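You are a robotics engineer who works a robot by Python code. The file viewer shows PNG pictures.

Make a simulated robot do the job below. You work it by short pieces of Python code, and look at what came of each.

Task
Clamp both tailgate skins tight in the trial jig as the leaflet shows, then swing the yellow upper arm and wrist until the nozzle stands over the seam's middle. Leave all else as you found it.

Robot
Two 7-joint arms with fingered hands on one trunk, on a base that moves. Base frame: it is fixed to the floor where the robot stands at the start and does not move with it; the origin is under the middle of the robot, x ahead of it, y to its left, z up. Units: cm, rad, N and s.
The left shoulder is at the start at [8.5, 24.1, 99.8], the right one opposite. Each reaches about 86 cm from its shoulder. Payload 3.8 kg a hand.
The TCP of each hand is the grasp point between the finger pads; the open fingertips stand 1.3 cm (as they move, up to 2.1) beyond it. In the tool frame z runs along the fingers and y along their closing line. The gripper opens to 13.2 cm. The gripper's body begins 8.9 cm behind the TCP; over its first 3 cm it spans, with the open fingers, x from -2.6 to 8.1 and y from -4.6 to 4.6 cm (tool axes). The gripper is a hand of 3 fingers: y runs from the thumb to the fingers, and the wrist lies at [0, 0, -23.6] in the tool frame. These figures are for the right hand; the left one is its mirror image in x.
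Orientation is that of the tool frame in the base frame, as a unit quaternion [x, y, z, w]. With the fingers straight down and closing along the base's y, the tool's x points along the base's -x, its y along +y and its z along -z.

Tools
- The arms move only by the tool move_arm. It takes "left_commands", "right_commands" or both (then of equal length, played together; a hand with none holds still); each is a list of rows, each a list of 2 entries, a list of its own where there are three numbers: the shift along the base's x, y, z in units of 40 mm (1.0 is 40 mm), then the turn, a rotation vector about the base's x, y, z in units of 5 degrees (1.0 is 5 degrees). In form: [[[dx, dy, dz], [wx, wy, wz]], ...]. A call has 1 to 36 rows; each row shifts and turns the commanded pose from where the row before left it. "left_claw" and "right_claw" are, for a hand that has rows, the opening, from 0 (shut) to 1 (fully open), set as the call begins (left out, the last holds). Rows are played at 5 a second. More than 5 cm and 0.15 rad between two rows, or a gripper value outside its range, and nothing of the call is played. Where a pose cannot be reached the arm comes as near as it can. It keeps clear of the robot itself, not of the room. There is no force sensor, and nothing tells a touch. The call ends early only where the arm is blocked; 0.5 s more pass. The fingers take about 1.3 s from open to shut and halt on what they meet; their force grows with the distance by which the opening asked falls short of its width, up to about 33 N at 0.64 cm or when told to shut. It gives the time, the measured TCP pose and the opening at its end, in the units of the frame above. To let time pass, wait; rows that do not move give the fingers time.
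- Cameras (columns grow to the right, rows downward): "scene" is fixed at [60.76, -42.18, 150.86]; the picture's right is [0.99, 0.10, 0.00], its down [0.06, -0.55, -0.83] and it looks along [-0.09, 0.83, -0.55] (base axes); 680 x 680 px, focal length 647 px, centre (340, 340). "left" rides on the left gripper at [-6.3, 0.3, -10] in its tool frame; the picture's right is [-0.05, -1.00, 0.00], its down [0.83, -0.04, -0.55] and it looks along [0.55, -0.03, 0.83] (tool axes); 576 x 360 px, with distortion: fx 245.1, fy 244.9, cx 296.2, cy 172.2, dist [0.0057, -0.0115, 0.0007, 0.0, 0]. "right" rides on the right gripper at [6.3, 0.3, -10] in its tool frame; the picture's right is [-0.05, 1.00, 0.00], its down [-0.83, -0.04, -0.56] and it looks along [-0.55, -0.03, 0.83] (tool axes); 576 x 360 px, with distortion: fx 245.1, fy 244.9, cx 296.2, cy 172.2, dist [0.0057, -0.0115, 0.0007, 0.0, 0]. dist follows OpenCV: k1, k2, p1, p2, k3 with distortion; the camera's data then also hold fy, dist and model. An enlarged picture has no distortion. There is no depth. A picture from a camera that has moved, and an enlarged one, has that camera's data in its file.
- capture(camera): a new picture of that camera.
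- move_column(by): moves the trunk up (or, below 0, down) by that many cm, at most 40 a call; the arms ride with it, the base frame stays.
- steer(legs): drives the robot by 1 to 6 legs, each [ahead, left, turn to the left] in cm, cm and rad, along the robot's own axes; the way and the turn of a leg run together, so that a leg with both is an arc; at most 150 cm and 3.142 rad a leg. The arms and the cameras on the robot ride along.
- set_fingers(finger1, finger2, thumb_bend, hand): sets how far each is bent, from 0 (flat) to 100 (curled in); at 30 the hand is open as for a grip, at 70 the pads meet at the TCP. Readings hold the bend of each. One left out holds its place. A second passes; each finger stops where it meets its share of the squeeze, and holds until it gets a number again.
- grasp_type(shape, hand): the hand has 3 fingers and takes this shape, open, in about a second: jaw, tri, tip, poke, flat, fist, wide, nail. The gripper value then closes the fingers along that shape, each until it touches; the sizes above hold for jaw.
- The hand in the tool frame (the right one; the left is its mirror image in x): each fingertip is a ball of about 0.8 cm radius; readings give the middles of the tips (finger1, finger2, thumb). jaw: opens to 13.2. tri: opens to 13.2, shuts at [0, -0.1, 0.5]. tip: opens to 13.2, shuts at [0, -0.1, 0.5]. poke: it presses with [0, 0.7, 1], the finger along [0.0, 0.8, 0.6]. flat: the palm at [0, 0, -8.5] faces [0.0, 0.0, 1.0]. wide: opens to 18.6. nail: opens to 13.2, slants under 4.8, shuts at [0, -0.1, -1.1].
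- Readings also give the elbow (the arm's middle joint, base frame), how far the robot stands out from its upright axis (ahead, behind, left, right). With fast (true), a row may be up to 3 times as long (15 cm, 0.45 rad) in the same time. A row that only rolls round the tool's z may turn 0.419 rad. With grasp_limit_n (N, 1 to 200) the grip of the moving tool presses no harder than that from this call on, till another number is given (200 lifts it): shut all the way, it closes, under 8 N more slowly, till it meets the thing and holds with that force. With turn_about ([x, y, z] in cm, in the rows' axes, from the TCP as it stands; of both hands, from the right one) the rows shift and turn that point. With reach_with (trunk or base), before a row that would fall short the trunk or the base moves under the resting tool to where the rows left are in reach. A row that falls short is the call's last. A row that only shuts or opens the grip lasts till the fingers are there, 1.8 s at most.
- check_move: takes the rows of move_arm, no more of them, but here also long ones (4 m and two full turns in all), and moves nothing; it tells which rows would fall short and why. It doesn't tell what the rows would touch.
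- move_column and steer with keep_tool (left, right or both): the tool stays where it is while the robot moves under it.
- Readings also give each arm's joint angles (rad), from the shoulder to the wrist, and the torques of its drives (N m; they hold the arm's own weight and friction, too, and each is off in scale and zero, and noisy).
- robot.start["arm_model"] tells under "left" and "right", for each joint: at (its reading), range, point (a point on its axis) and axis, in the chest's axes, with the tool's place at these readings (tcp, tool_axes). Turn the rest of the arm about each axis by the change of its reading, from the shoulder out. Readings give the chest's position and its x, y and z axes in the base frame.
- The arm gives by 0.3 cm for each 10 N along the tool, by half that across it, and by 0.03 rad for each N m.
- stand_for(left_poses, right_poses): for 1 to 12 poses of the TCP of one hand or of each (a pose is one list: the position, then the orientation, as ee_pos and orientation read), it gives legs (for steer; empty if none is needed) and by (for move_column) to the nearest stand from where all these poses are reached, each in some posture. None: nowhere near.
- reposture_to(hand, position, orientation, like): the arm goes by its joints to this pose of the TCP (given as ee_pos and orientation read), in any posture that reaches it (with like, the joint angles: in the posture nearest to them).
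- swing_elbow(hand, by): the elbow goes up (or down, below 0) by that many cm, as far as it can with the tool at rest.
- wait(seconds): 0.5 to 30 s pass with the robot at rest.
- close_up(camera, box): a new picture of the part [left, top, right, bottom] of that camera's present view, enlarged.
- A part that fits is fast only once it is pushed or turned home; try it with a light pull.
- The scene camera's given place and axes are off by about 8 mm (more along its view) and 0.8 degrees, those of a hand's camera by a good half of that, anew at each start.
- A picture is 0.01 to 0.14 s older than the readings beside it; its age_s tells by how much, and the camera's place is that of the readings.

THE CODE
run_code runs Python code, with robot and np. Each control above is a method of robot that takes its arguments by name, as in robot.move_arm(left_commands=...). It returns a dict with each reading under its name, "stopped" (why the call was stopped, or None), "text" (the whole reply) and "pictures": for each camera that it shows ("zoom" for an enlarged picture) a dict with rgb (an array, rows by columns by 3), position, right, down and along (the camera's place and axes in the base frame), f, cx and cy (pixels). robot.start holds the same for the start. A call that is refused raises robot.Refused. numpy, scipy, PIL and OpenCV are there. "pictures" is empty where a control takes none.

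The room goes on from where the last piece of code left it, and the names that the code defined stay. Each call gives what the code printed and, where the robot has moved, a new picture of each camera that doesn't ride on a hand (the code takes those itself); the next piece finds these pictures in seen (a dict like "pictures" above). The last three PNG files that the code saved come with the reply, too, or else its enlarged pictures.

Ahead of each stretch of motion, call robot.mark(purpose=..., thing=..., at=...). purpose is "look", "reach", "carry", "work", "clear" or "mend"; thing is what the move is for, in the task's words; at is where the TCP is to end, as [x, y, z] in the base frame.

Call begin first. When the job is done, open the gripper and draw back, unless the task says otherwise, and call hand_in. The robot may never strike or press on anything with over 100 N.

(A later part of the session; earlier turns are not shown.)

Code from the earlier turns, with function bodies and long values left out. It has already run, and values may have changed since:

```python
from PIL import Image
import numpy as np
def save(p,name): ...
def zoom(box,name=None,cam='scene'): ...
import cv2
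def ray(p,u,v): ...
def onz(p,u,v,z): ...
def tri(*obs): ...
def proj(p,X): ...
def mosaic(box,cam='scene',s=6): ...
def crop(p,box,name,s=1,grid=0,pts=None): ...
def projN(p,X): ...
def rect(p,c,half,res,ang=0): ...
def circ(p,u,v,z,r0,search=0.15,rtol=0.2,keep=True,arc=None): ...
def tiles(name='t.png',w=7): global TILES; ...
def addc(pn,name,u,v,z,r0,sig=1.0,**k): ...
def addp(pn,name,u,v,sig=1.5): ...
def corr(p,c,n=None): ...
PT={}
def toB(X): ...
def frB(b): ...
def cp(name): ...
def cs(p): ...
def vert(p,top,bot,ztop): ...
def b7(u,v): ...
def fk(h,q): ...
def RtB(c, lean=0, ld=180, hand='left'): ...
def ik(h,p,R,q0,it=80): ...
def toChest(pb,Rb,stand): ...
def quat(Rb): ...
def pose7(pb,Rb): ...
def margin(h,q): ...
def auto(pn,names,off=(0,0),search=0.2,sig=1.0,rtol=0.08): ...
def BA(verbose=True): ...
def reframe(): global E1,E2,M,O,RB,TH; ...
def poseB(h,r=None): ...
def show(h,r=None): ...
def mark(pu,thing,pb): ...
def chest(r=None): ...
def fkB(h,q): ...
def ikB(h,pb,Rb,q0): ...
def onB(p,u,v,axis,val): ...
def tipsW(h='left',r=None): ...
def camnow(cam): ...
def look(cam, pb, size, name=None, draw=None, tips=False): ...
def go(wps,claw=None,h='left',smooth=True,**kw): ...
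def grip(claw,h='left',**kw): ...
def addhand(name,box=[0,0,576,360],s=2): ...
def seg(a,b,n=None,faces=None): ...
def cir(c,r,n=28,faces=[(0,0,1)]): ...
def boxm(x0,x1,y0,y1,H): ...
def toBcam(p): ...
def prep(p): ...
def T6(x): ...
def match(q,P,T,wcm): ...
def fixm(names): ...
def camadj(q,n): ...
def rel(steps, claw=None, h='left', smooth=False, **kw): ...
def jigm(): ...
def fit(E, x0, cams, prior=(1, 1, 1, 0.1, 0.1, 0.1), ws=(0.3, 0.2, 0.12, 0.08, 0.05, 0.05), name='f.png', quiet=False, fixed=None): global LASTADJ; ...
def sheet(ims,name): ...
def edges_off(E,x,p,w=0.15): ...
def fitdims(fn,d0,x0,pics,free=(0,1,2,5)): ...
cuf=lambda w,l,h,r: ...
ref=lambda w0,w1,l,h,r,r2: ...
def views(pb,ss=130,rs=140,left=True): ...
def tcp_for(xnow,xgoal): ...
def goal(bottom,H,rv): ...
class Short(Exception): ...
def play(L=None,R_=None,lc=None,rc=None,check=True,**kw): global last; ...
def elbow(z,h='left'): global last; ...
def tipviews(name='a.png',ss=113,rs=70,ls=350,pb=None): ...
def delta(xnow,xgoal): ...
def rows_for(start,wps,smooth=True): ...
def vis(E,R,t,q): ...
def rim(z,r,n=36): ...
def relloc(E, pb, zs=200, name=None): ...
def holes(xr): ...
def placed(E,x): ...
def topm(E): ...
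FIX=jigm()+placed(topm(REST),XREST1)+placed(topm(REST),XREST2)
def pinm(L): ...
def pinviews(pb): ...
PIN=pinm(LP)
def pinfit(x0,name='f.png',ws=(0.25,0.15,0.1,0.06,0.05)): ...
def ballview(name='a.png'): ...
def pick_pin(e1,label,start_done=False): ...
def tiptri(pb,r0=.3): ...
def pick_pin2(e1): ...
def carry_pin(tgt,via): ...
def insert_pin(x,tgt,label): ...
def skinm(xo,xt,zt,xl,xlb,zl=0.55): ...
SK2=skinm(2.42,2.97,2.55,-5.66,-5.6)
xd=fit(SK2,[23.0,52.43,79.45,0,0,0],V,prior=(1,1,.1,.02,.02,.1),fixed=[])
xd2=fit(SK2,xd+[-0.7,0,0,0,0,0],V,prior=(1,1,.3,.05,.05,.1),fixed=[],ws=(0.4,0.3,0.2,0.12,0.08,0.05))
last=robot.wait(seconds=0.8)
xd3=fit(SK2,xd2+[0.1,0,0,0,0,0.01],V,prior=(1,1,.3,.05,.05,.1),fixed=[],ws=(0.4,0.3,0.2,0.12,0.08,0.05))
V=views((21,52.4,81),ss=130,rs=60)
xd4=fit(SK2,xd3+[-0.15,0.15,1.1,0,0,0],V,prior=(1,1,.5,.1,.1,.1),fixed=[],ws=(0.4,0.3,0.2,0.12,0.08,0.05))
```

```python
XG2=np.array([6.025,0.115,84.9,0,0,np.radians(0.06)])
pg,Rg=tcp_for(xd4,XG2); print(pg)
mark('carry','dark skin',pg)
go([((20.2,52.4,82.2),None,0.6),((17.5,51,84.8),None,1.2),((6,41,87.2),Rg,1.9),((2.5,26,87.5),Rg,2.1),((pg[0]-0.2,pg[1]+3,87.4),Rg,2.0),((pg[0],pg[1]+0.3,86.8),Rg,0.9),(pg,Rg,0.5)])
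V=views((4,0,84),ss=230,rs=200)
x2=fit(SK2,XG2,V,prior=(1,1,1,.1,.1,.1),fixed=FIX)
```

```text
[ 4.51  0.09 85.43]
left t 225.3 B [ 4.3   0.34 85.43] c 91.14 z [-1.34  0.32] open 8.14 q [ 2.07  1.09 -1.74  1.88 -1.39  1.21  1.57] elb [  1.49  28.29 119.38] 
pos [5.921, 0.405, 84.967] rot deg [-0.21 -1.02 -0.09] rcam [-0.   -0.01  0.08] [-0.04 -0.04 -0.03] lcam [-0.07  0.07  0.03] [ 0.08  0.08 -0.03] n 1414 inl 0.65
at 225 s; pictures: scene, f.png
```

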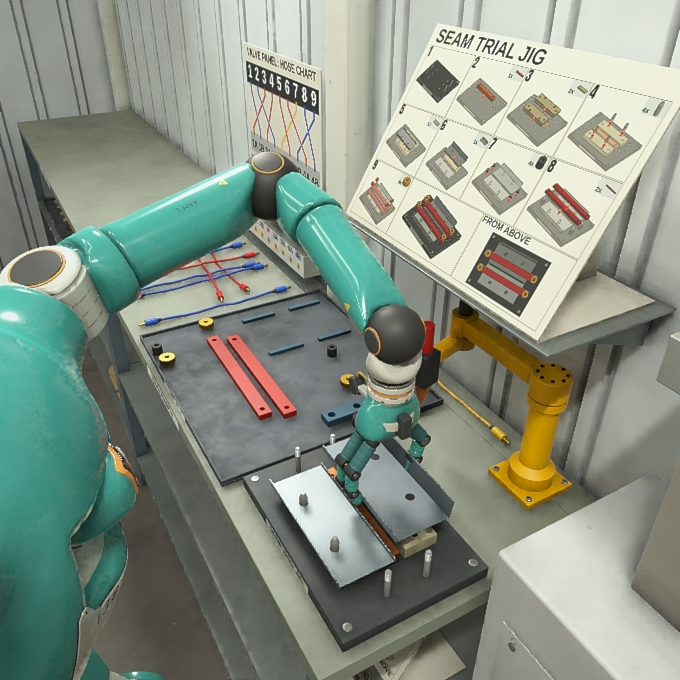

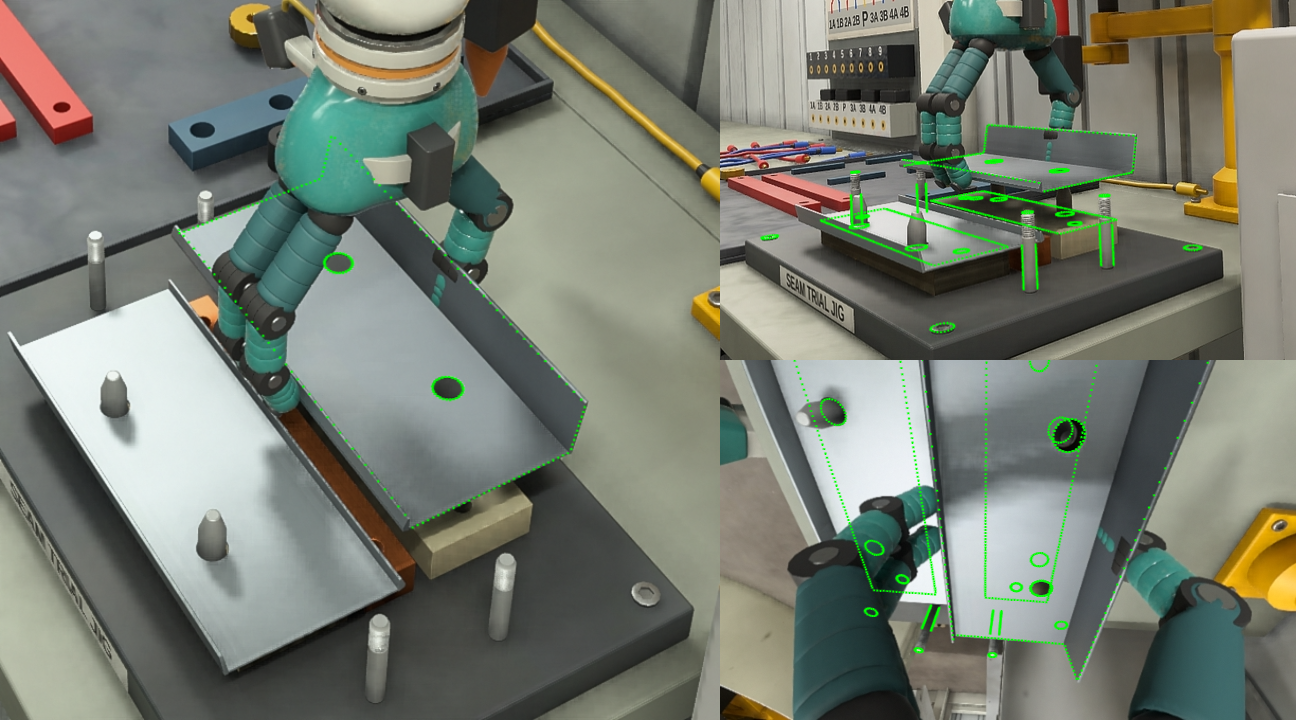

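```python
XG=np.array([6.025,0.115,84.3,0,np.radians(4.5),np.radians(0.06)])
d,w=delta(x2,XG); print(d,w)
mark('carry','dark skin',poseB('left')[0]+d)
rel([(d,w,0.3,0.03)])
V=views((4,0,84),ss=200,rs=170)
x2=fit(SK2,XG,V,prior=(1,1,1,.1,.1,.1),fixed=FIX)
look('left',(6.02,4.6,84.1),120,'a.png'); look('scene',(6.03,-4.4,84.1),50,'b.png')
```

```text
[ 0.16 -0.3  -0.51] [0.22 5.52 0.14]
left t 226.5 B [ 4.43  0.05 84.85] c 91.28 z [-7.02  0.23] open 8.1 q [ 2.03  1.07 -1.72  1.78 -1.28  1.24  1.46] elb [  1.51  27.43 118.28] 
pos [5.976, 0.033, 84.232] rot deg [-0.33  4.67 -0.09] rcam [0.02 0.01 0.04] [-0.02 -0.03 -0.02] lcam [ 0.02 -0.03  0.08] [ 0.09 -0.03 -0.03] n 1332 inl 0.69
at 226 s; pictures: scene, f.png, a.png, b.png
```

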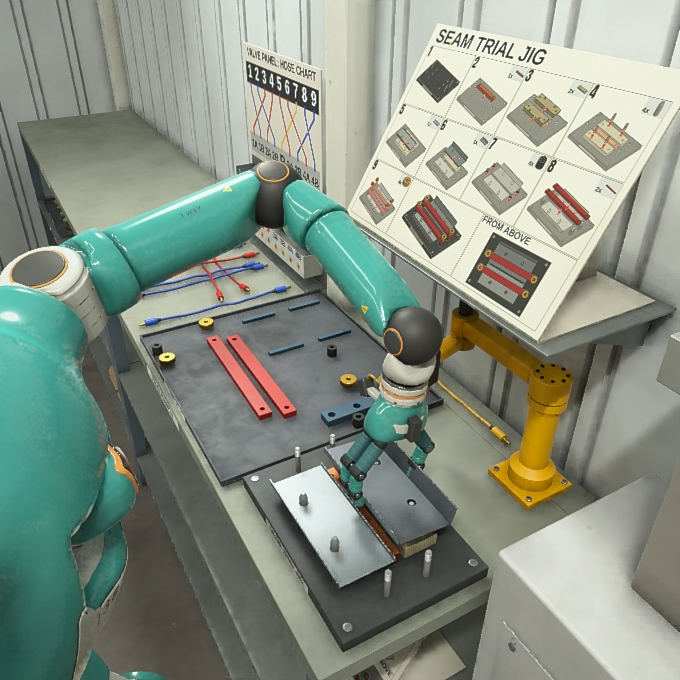

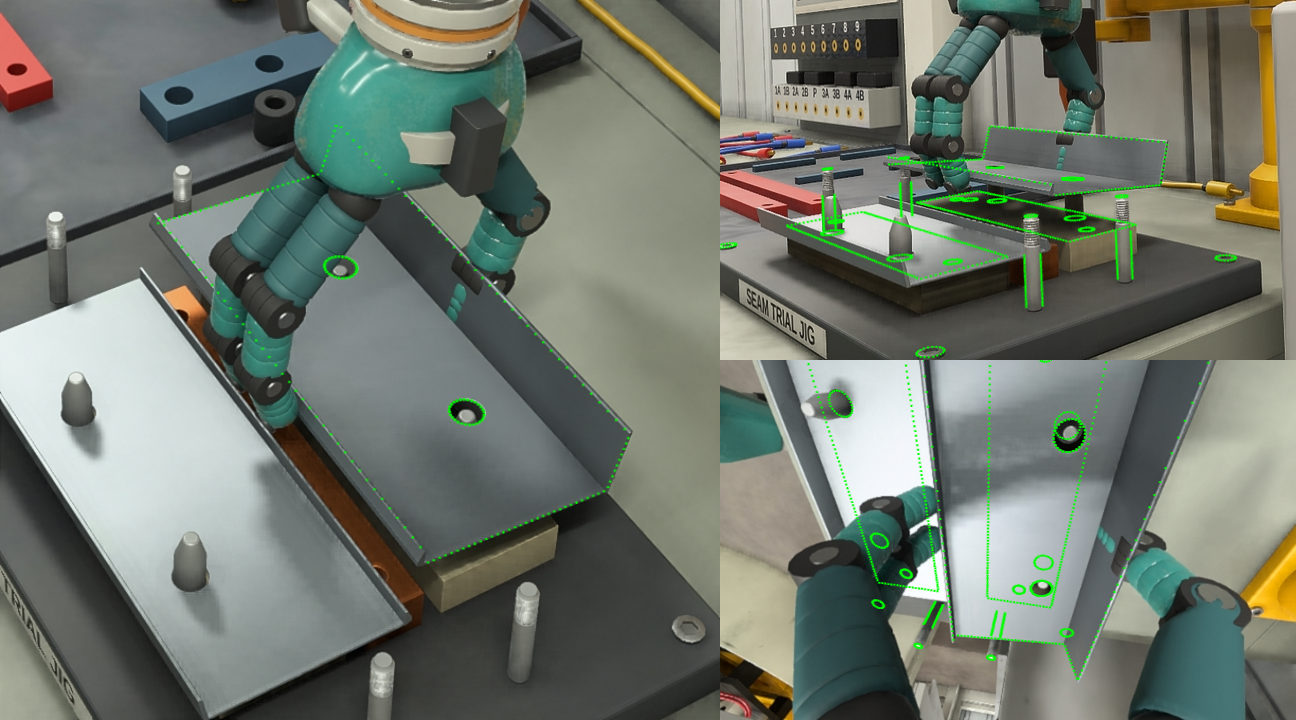

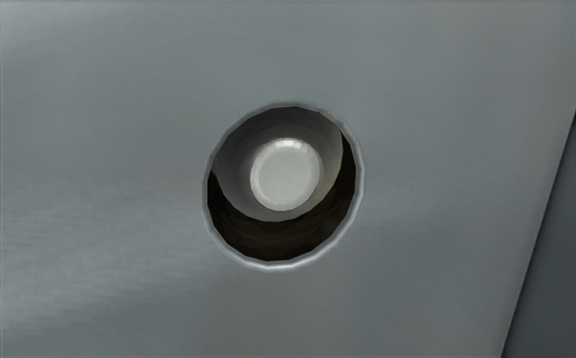

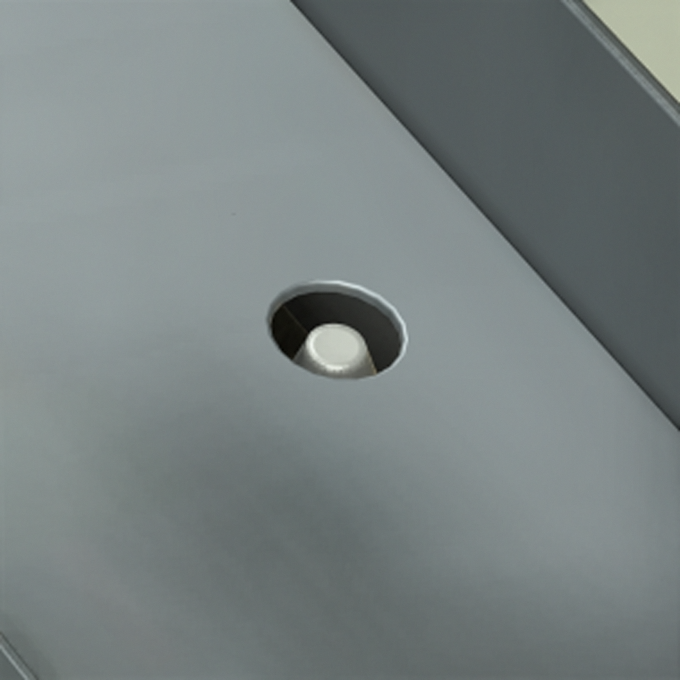

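```python
mark('carry','dark skin',(4.47,0.1,83.25))
rel([((0.04,0.05,-0.5),None,0.25),((0,0,-1.1),None,0.28)])
V=views((4,0,83),ss=200,rs=170)
x2=fit(SK2,x2+[0.04,0.05,-1.6,0,0,0],V,prior=(1,1,1,.1,.1,.1),fixed=FIX)
print('tipsB',[toB(t) for t in tipsW()])
assert abs(x2[2]-82.63)<0.25
mark('clear','dark skin',poseB('left')[0])
grip(9.6/13.2)
V=views((3,0,82.5),ss=200,rs=170)
x2=fit(SK2,[6.025,0.115,81.9,0,0,0],V,prior=(1,1,1,.1,.1,.1),fixed=FIX)
```

```text
left t 228.2 B [ 4.49 -0.   83.36] c 91.28 z [-7.02  0.23] open 8.09 q [ 2.    1.06 -1.73  1.77 -1.3   1.21  1.46] elb [  2.18  27.24 117.47] 
pos [6.062, 0.06, 82.703] rot deg [-0.36  4.49  0.08] rcam [-0.   -0.02  0.02] [-0.02 -0.07  0.  ] lcam [-0.06 -0.02  0.01] [ 0.05 -0.01 -0.08] n 1223 inl 0.70
tipsB [array([-0.38,  1.03, 83.46]), array([-0.38, -1.33, 83.5 ]), array([ 9.27,  0.14, 82.37])]
left t 229.5 B [ 4.43 -0.   83.4 ] c 91.18 z [-7.06  0.08] open 9.2 q [ 2.    1.06 -1.73  1.78 -1.31  1.21  1.46] elb [  2.06  27.41 117.51] 
tips [[-1.2, 5.62, 0.51], [1.21, 5.6, 0.55], [0.01, -5.67, 0.37]] [41.0, 41.0, 43.0]
pos [5.902, 0.045, 81.944] rot deg [ 0.16 -0.66  0.22] rcam [-0.01 -0.01  0.02] [ 0.02 -0.08 -0.03] lcam [-0.02 -0.01  0.01] [ 0.06 -0.1  -0.1 ] n 1315 inl 0.65
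at 230 s; pictures: scene, f.png
```

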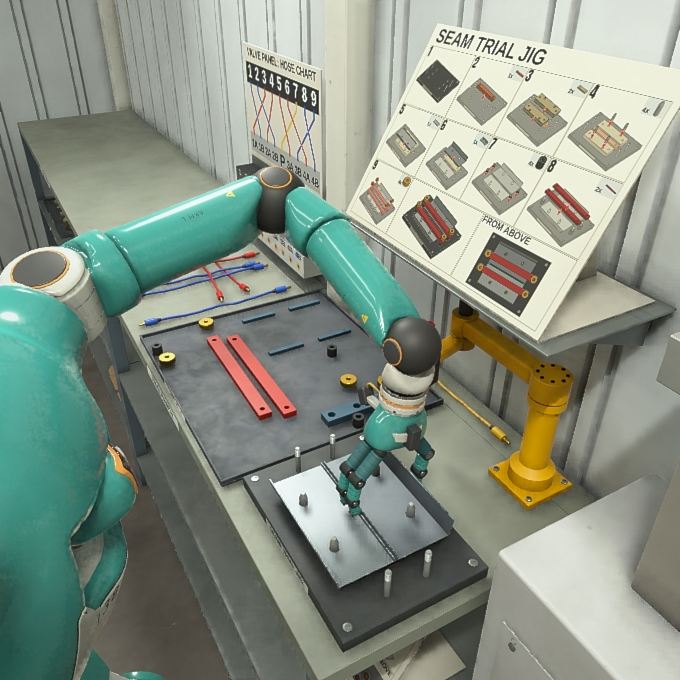

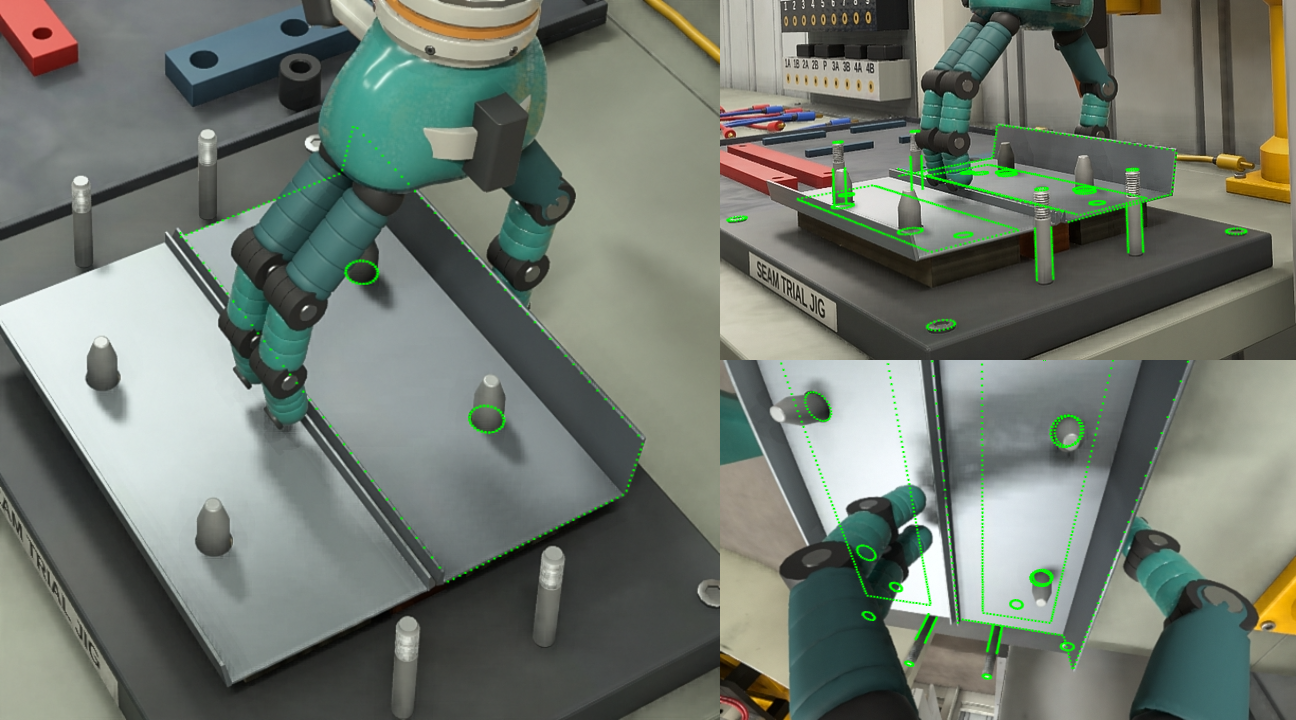

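```python
XS2=x2.copy()
look('right',(0,-10,82.1),50,'a.png')
p=robot.close_up(camera='scene',box=[440,125,610,295])['pictures']['zoom']; Image.fromarray(p['rgb']).save('b.png')
p=robot.close_up(camera='scene',box=[350,150,550,350])['pictures']['zoom']; Image.fromarray(p['rgb']).save('c.png')
```

```text
at 230 s; pictures: a.png, b.png, c.png
```

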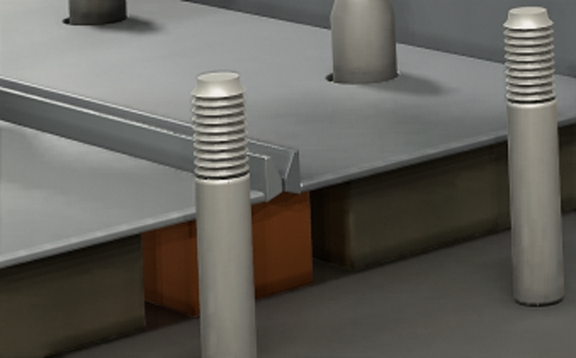

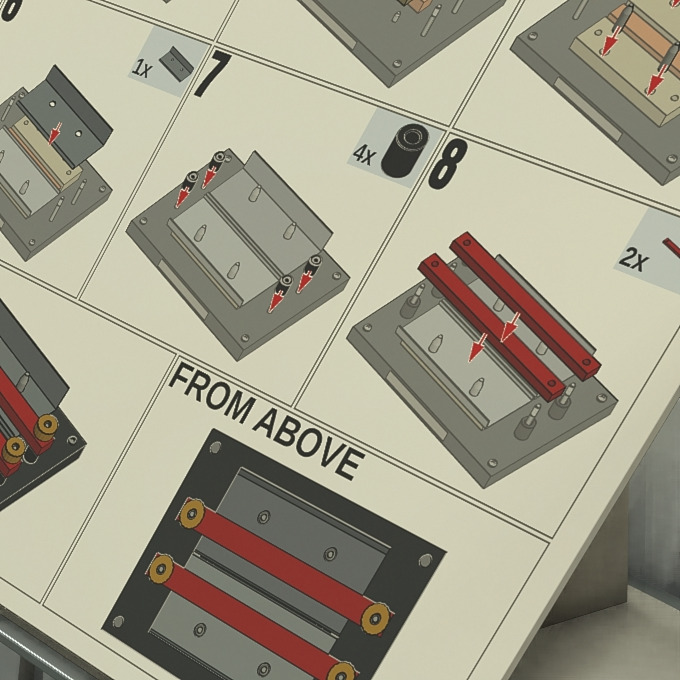

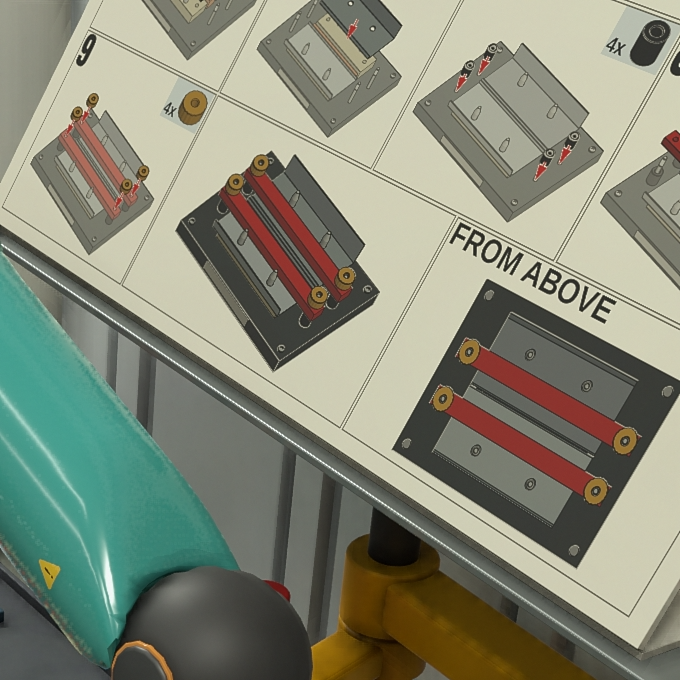

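```python
print([ {k:(v if np.size(v)<5 else np.shape(v)) for k,v in e.items()} for e in PIN])
ims=[]
for n in ('spA','spB','spC','spD'):
    pb=toB(PT[n]); print(n,pb); p=look('scene',pb-[0,0,.8],44); ims.append(cv2.resize(p['rgb'],(500,500)))
Image.fromarray(np.vstack([np.hstack(ims[:2]),np.hstack(ims[2:])])).save('a.png')
```

```text
[{'P': (20, 3), 'T': (20, 3), 'F': [(0, 0, 1)]}, {'cyl': (6,)}, {'cyl': (5,)}, {'P': (36, 3), 'T': (36, 3), 'F': [(0, 0, 1)], 'N': (36, 3)}]
spA [-12.24  56.95  80.38]
spB [17.75 39.68 80.38]
spC [25.94 27.9  80.38]
spD [11.39 18.73 80.38]
at 230 s; pictures: a.png
```

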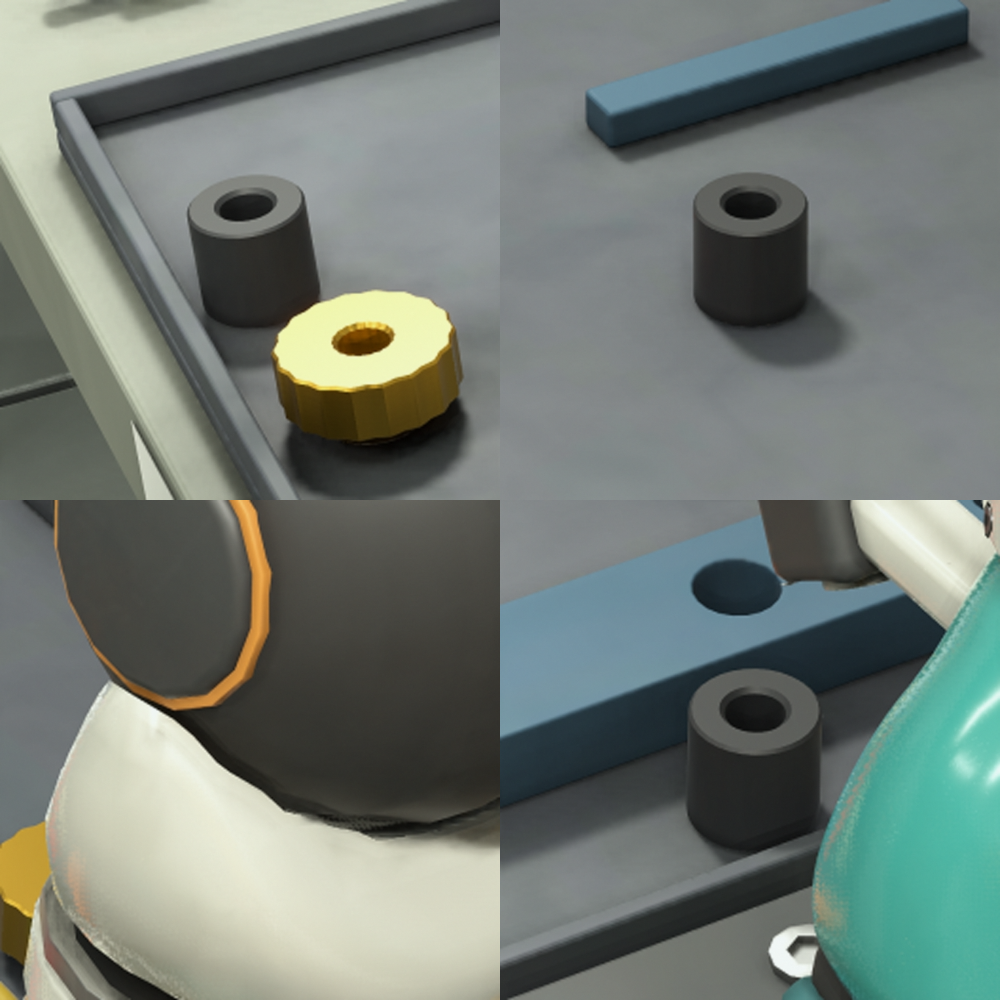

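```python
def spm(r=0.92,h=1.85,rh=0.5): return [cir((0,0,0),r-0.03,28),cir((0,0,0),rh,20),dict(cyl=(0,0,r,-h+0.1,-0.1)),rim(-h+0.02,r-0.02)]
pb=toB(PT['spB']); p=look('scene',pb-[0,0,.8],40)
for r0 in (0.9,0.5,0.43):
    uv,r=circ(p,*projN(p,frB(pb)),pb[2],r0,search=0.15,keep=False,rtol=0.08); print(toB(onz(p,*uv,pb[2])),r)
SP=spm(0.9,1.85,0.5)
x=fit(SP,[*pb,0,0,0],[(p,'s')],prior=(1,1,.003,1e-4,1e-4,1e-4),name='a.png',ws=(0.15,0.1,0.06))
pb=toB(PT['spD']); p=look('scene',pb-[0,0,.8],40)
xD=fit(SP,[*pb,0,0,0],[(p,'s')],prior=(1,1,.003,1e-4,1e-4,1e-4),name='b.png',ws=(0.15,0.1,0.06))
look('scene',pb-[0,0,.8],60,'c.png',draw=[(e1,e2,79.4) for e1 in (8,9,10) for e2 in (16.5,17,17.5)]+[(e1,20.7,79.9) for e1 in (8,9,10,13)])
print([ (n,toB(PT[n])) for n in ['tRf','tRb','tLf','tLb']])
```

```text
[17.81 39.78 80.38] 0.9478893636068482
[17.76 39.68 80.38] 0.44908253291315037
[17.76 39.68 80.38] 0.44911374363119105
pos [17.629, 39.625, 80.376] rot deg [-0.  0.  0.] rcam [0. 0. 0.] [0. 0. 0.] lcam [0. 0. 0.] [0. 0. 0.] n 58 inl 0.76
pos [11.27, 18.695, 80.376] rot deg [-0. -0. -0.] rcam [0. 0. 0.] [0. 0. 0.] lcam [0. 0. 0.] [0. 0. 0.] n 56 inl 0.79
[('tRf', array([ -3.  , -12.49,  84.57])), ('tRb', array([  3.  , -12.49,  84.57])), ('tLf', array([-2.99, 12.5 , 84.57])), ('tLb', array([ 3.  , 12.5 , 84.57]))]
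at 230 s; pictures: a.png, b.png, c.png
```

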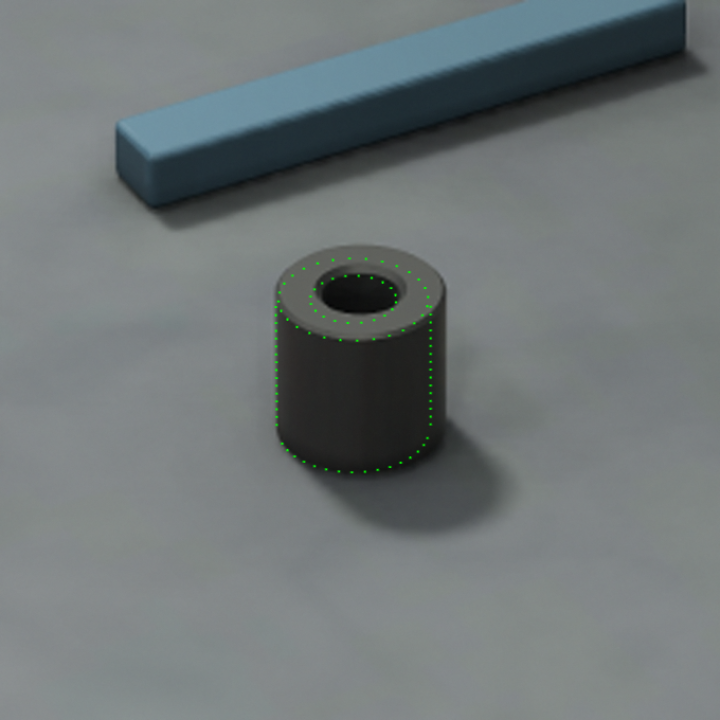

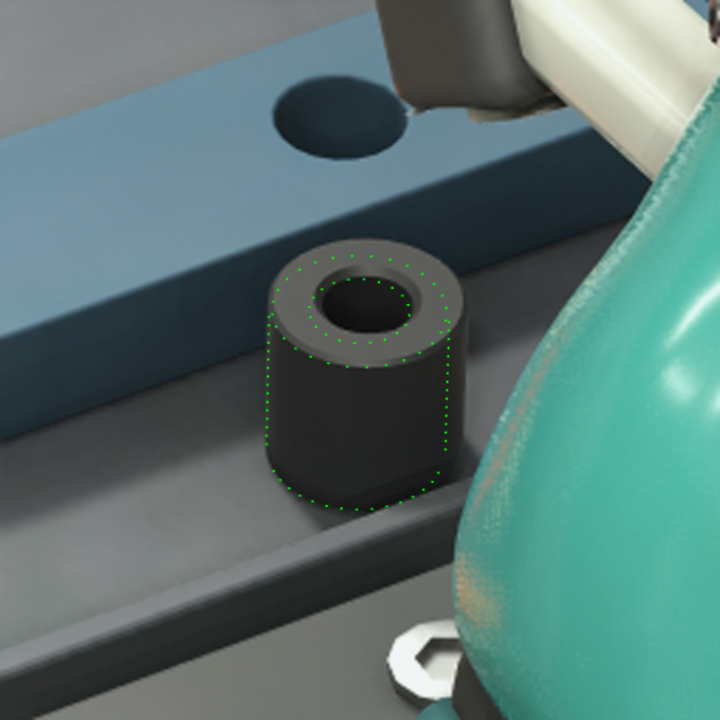

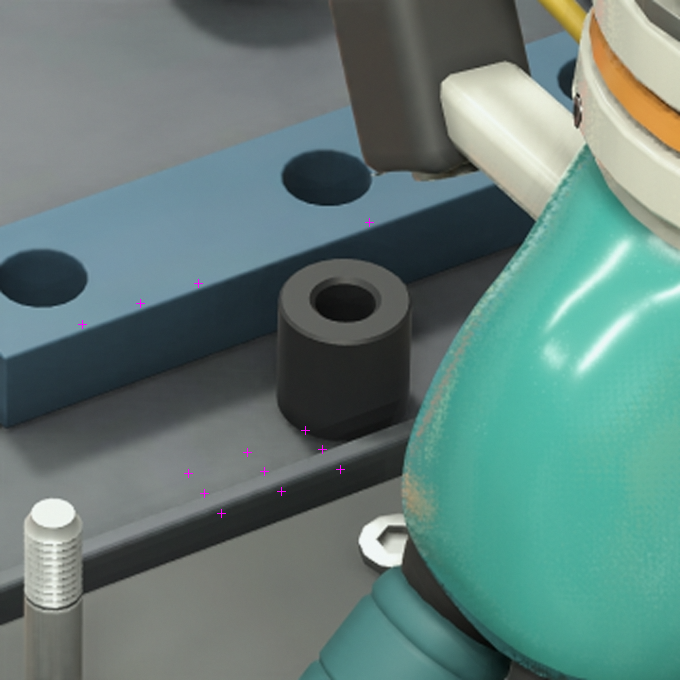

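```python
SP=[cir((0,0,0),0.96,28),cir((0,0,0),0.55,20),dict(cyl=(0,0,1.0,-1.75,-0.1)),rim(-1.83,0.97)]
mark('clear','dark skin',(4.9,3,87.4))
go([((4.75,0,85.8),None,1.3),((4.9,3,87.4),RtB(90.5,4,0),1.8)])
mark('reach','spacer',(11.6,18.55,81.9))
Rg=RtB(90,2,0)
go([((5.5,15.5,86.9),Rg,3.0),((8,18.3,84),Rg,2.0),((11.5,18.55,82.6),Rg,1.5),((11.6,18.55,81.9),Rg,0.7)],claw=3.3/13.2)
tipviews('a.png',ss=90,rs=60,ls=250,pb=np.array([11.4,18.7,80.5]))
print(relloc(SP,toB(PT['spD']),name='b.png'))
```

```text
left t 231.2 B [ 4.84  2.85 87.31] c 90.73 z [-4.16  0.24] open 9.2 q [ 2.07  1.17 -1.73  1.88 -1.31  1.25  1.46] elb [  0.64  30.61 120.17] 
left t 234.4 B [11.87 18.74 82.15] c 90.12 z [-1.85  0.06] open 3.21 q [ 1.9   1.49 -1.8   1.81 -1.4   1.14  1.04] elb [ -3.64  40.72 118.21] 
tipsB [array([ 9.5 , 19.94, 81.68]), array([ 9.38, 17.58, 81.74]), array([14.41, 18.73, 81.66])]
[11.39 18.71 80.38]
at 234 s; pictures: scene, tt.png, a.png, b.png
```

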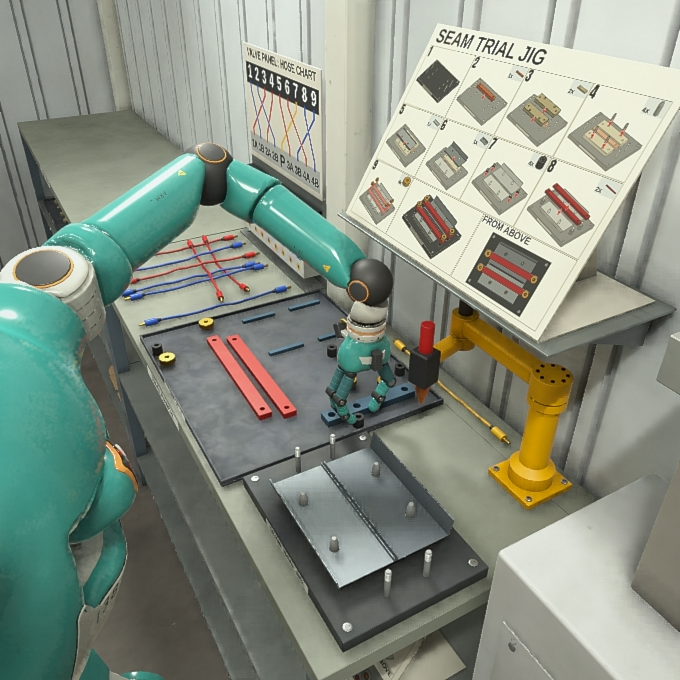

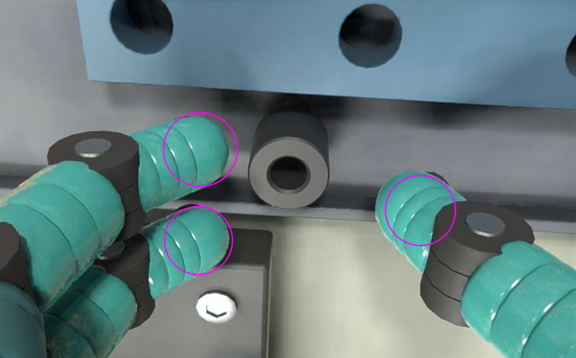

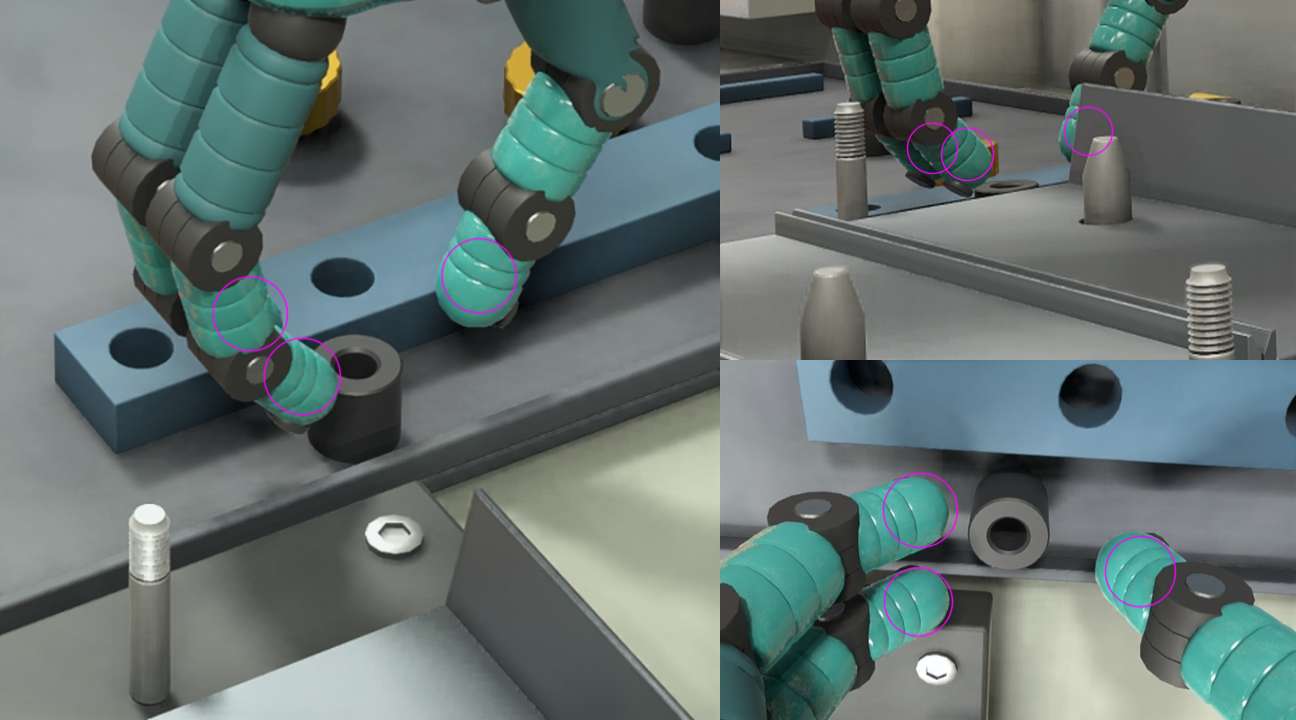

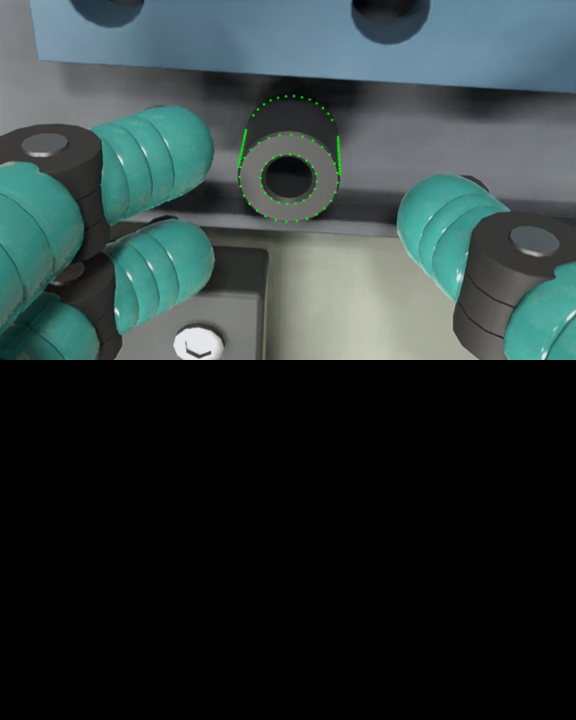

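```python
mark('reach','spacer',(11.62,18.57,80.5))
rel([((-0.25,-0.17,-0.8),None,0.4),((0,0,-0.85),None,0.3)])
print('tipsB',[toB(t) for t in tipsW()])
tipviews('a.png',ss=70,rs=60,ls=250,pb=np.array([11.4,18.7,80.2]))
```

```text
left t 236.0 B [11.52 18.56 80.6 ] c 89.97 z [-2.05 -0.04] open 3.26 q [ 1.87  1.47 -1.8   1.8  -1.42  1.11  1.05] elb [ -3.21  40.29 117.5 ] 
tipsB [array([ 9.16, 19.77, 80.13]), array([ 9.03, 17.41, 80.2 ]), array([14.06, 18.55, 80.1 ])]
tipsB [array([ 9.16, 19.77, 80.13]), array([ 9.03, 17.41, 80.2 ]), array([14.06, 18.55, 80.1 ])]
at 236 s; pictures: scene, tt.png, a.png
```

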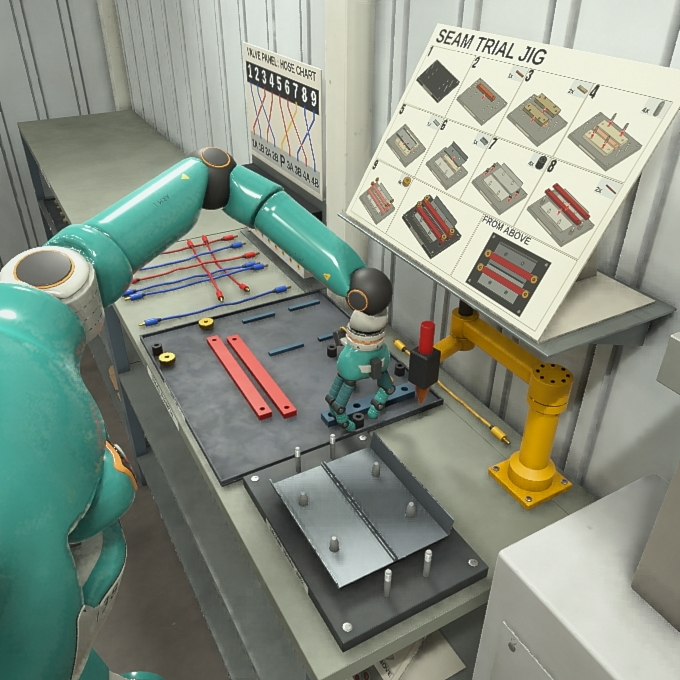

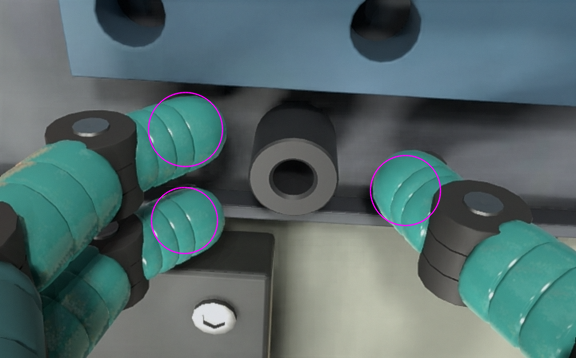

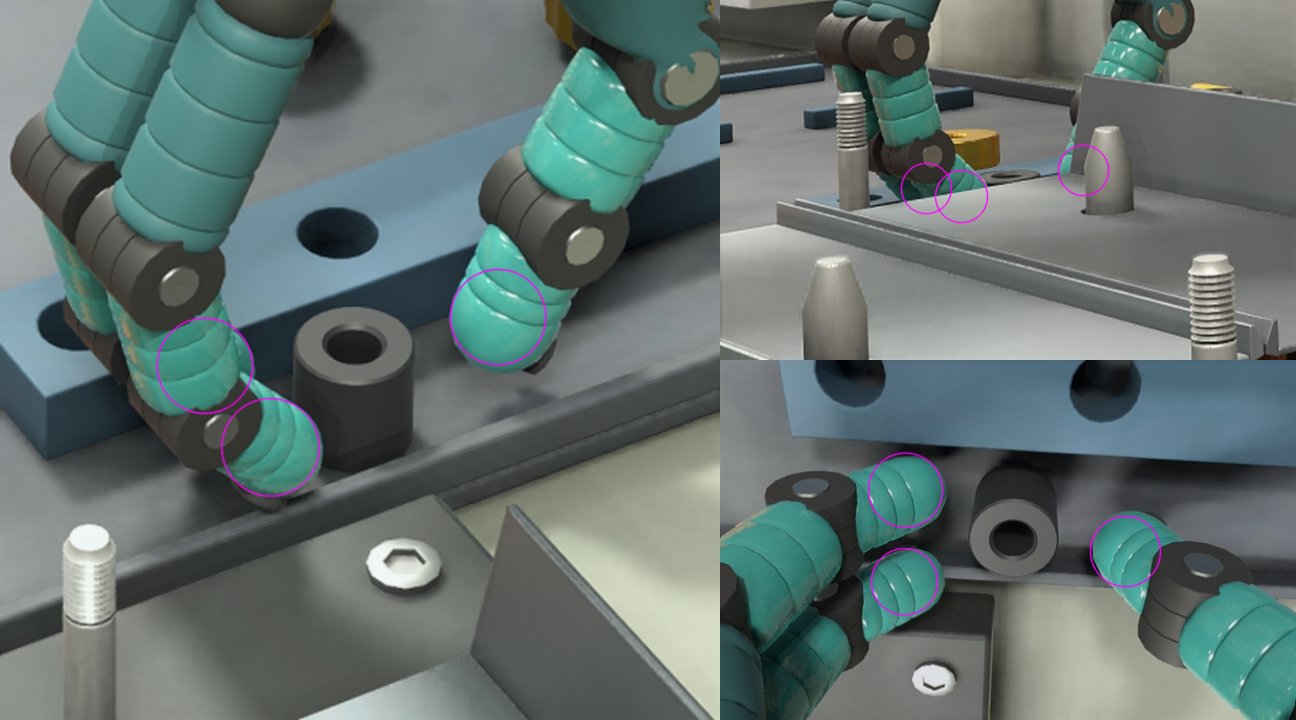

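```python
rel([((0.08,0.03,-0.18),None,0.2)])
grip(0,grasp_limit_n=10)
print('tipsB',[toB(t) for t in tipsW()])
V=views((11.4,18.7,79.8),ss=70,rs=60,left=False)[:1]+[(look('left',(11.4,18.7,79.8),200),'l')]
xs=fit(SP,[11.39,18.65,80.38,0,0,0],V,prior=(1,1,.2,.1,.1,1e-4),fixed=[],ws=(0.25,0.15,0.1,0.06))
```

```text
left t 236.4 B [11.57 18.53 80.59] c 90.02 z [-2.15 -0.1 ] open 3.29 q [ 1.86  1.47 -1.8   1.8  -1.41  1.11  1.04] elb [ -3.21  40.29 117.5 ] 
left t 237.9 B [11.66 18.4  80.37] c 90.02 z [-1.99 -0.15] open 1.8 q [ 1.86  1.47 -1.8   1.8  -1.42  1.11  1.05] elb [ -2.86  40.19 117.1 ] 
tips [[-1.18, 1.65, 0.48], [1.19, 1.61, 0.27], [0.01, -1.2, 0.36]] [65.0, 66.0, 67.0]
tipsB [array([ 9.99, 19.58, 79.94]), array([10.04, 17.21, 80.16]), array([12.84, 18.39, 79.97])]
pos [11.211, 18.626, 80.489] rot deg [-0.83 -1.49 -0.  ] rcam [ 0. -0.  0.] [-0.  0.  0.] lcam [-0.03  0.03  0.01] [ 0.01  0.01 -0.01] n 85 inl 0.87
at 238 s; pictures: scene, f.png
```

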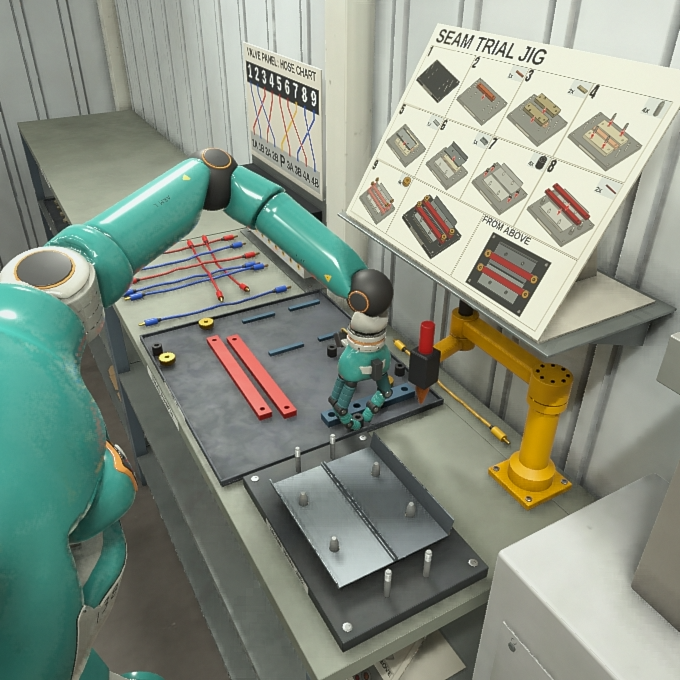

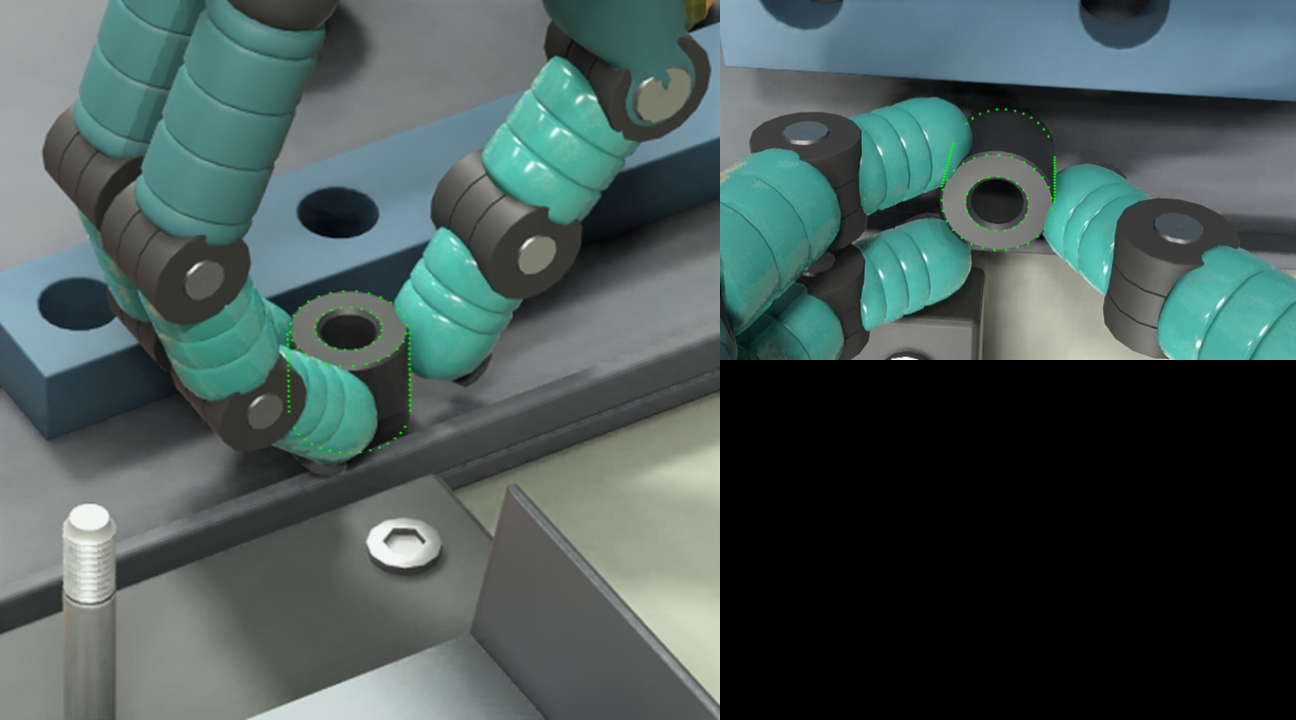

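```python
STUD={'Lb':np.array([3.0,12.5,84.57]),'Lf':np.array([-2.99,12.5,84.57]),'Rb':np.array([3.0,-12.49,84.57]),'Rf':np.array([-3.0,-12.49,84.57])}
XG=np.array([3.0,12.5,87.0,0,0,0]); xs_=xs.copy(); xs_[3:]=0
pg,Rg=tcp_for(xs_,XG)
mark('carry','spacer',pg)
go([((11.6,18.45,81.4),None,0.5),((10.3,18,83.2),None,1.2),((6.5,15.3,86.8),Rg,1.8),(pg+[0.2,0.2,0.3],Rg,1.3),(pg,Rg,0.4)])
FIX2=jigm()
def vw(pb,ss=80,rs=70,ls=220): return [(look('scene',pb,ss),'s'),(look('right',pb,rs),'r'),(look('left',pb,ls),'l')]
V=vw((3,12.5,85.3))
xs=fit(SP,XG,V,prior=(1,1,1,.1,.1,1e-4),fixed=FIX2,ws=(0.35,0.25,0.15,0.1,0.06))
```

```text
left t 241.6 B [ 3.44 12.43 86.64] c 90.12 z [-2.    0.11] open 1.64 q [ 2.05  1.48 -1.77  2.12 -1.42  1.22  1.4 ] elb [ -3.17  39.53 120.39] 
pos [3.175, 12.616, 86.581] rot deg [ 3.98 -0.75 -0.  ] rcam [-0.01 -0.    0.03] [ 0.06 -0.05  0.02] lcam [-0.02  0.03 -0.06] [ 0.    0.01 -0.06] n 329 inl 0.83
at 242 s; pictures: scene, f.png
```

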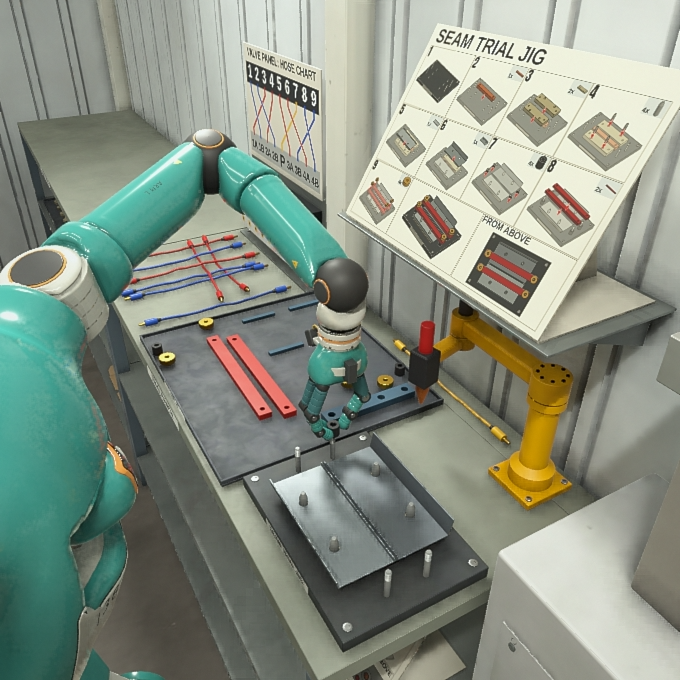

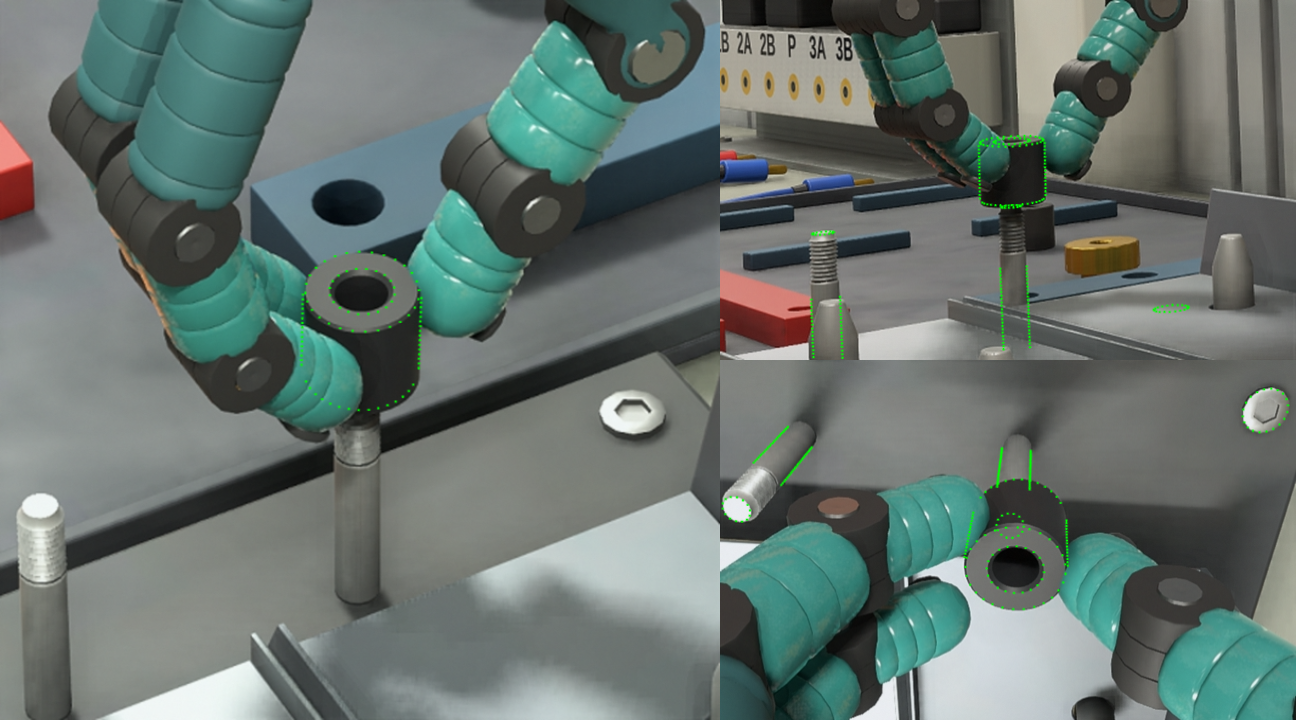

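```python
XG=np.array([3.0,12.5,86.55,0,0,0])
d,w=delta(xs,XG); w[2]=0; print(d,w)
rel([(d,w,0.2,0.035)])
V=vw((3,12.5,85.3))
xs=fit(SP,XG,V,prior=(1,1,1,.1,.1,1e-4),fixed=FIX2,ws=(0.3,0.2,0.15,0.1,0.06))
def bottom(x,h): R,t=T6(x); return t+R@[0,0,-h]
print(bottom(xs,1.85), last['left_fingertips'])
```

```text
[-0.17 -0.11 -0.02] [-3.98  0.75  0.  ]
left t 242.5 B [ 3.18 12.46 86.55] c 90.04 z [-2.28 -3.79] open 1.64 q [ 2.02  1.52 -1.76  2.14 -1.41  1.16  1.36] elb [ -4.01  40.88 120.14] 
pos [2.951, 12.579, 86.401] rot deg [-0.18 -0.39 -0.  ] rcam [-0.01 -0.01  0.03] [ 0.06 -0.05  0.01] lcam [-0.07  0.03 -0.05] [-0.01  0.01 -0.09] n 315 inl 0.81
[ 2.96 12.57 84.55] [[-1.2, 1.64, 0.54], [1.18, 1.86, 0.44], [0.04, -1.33, 0.43]]
at 242 s; pictures: scene, f.png
```

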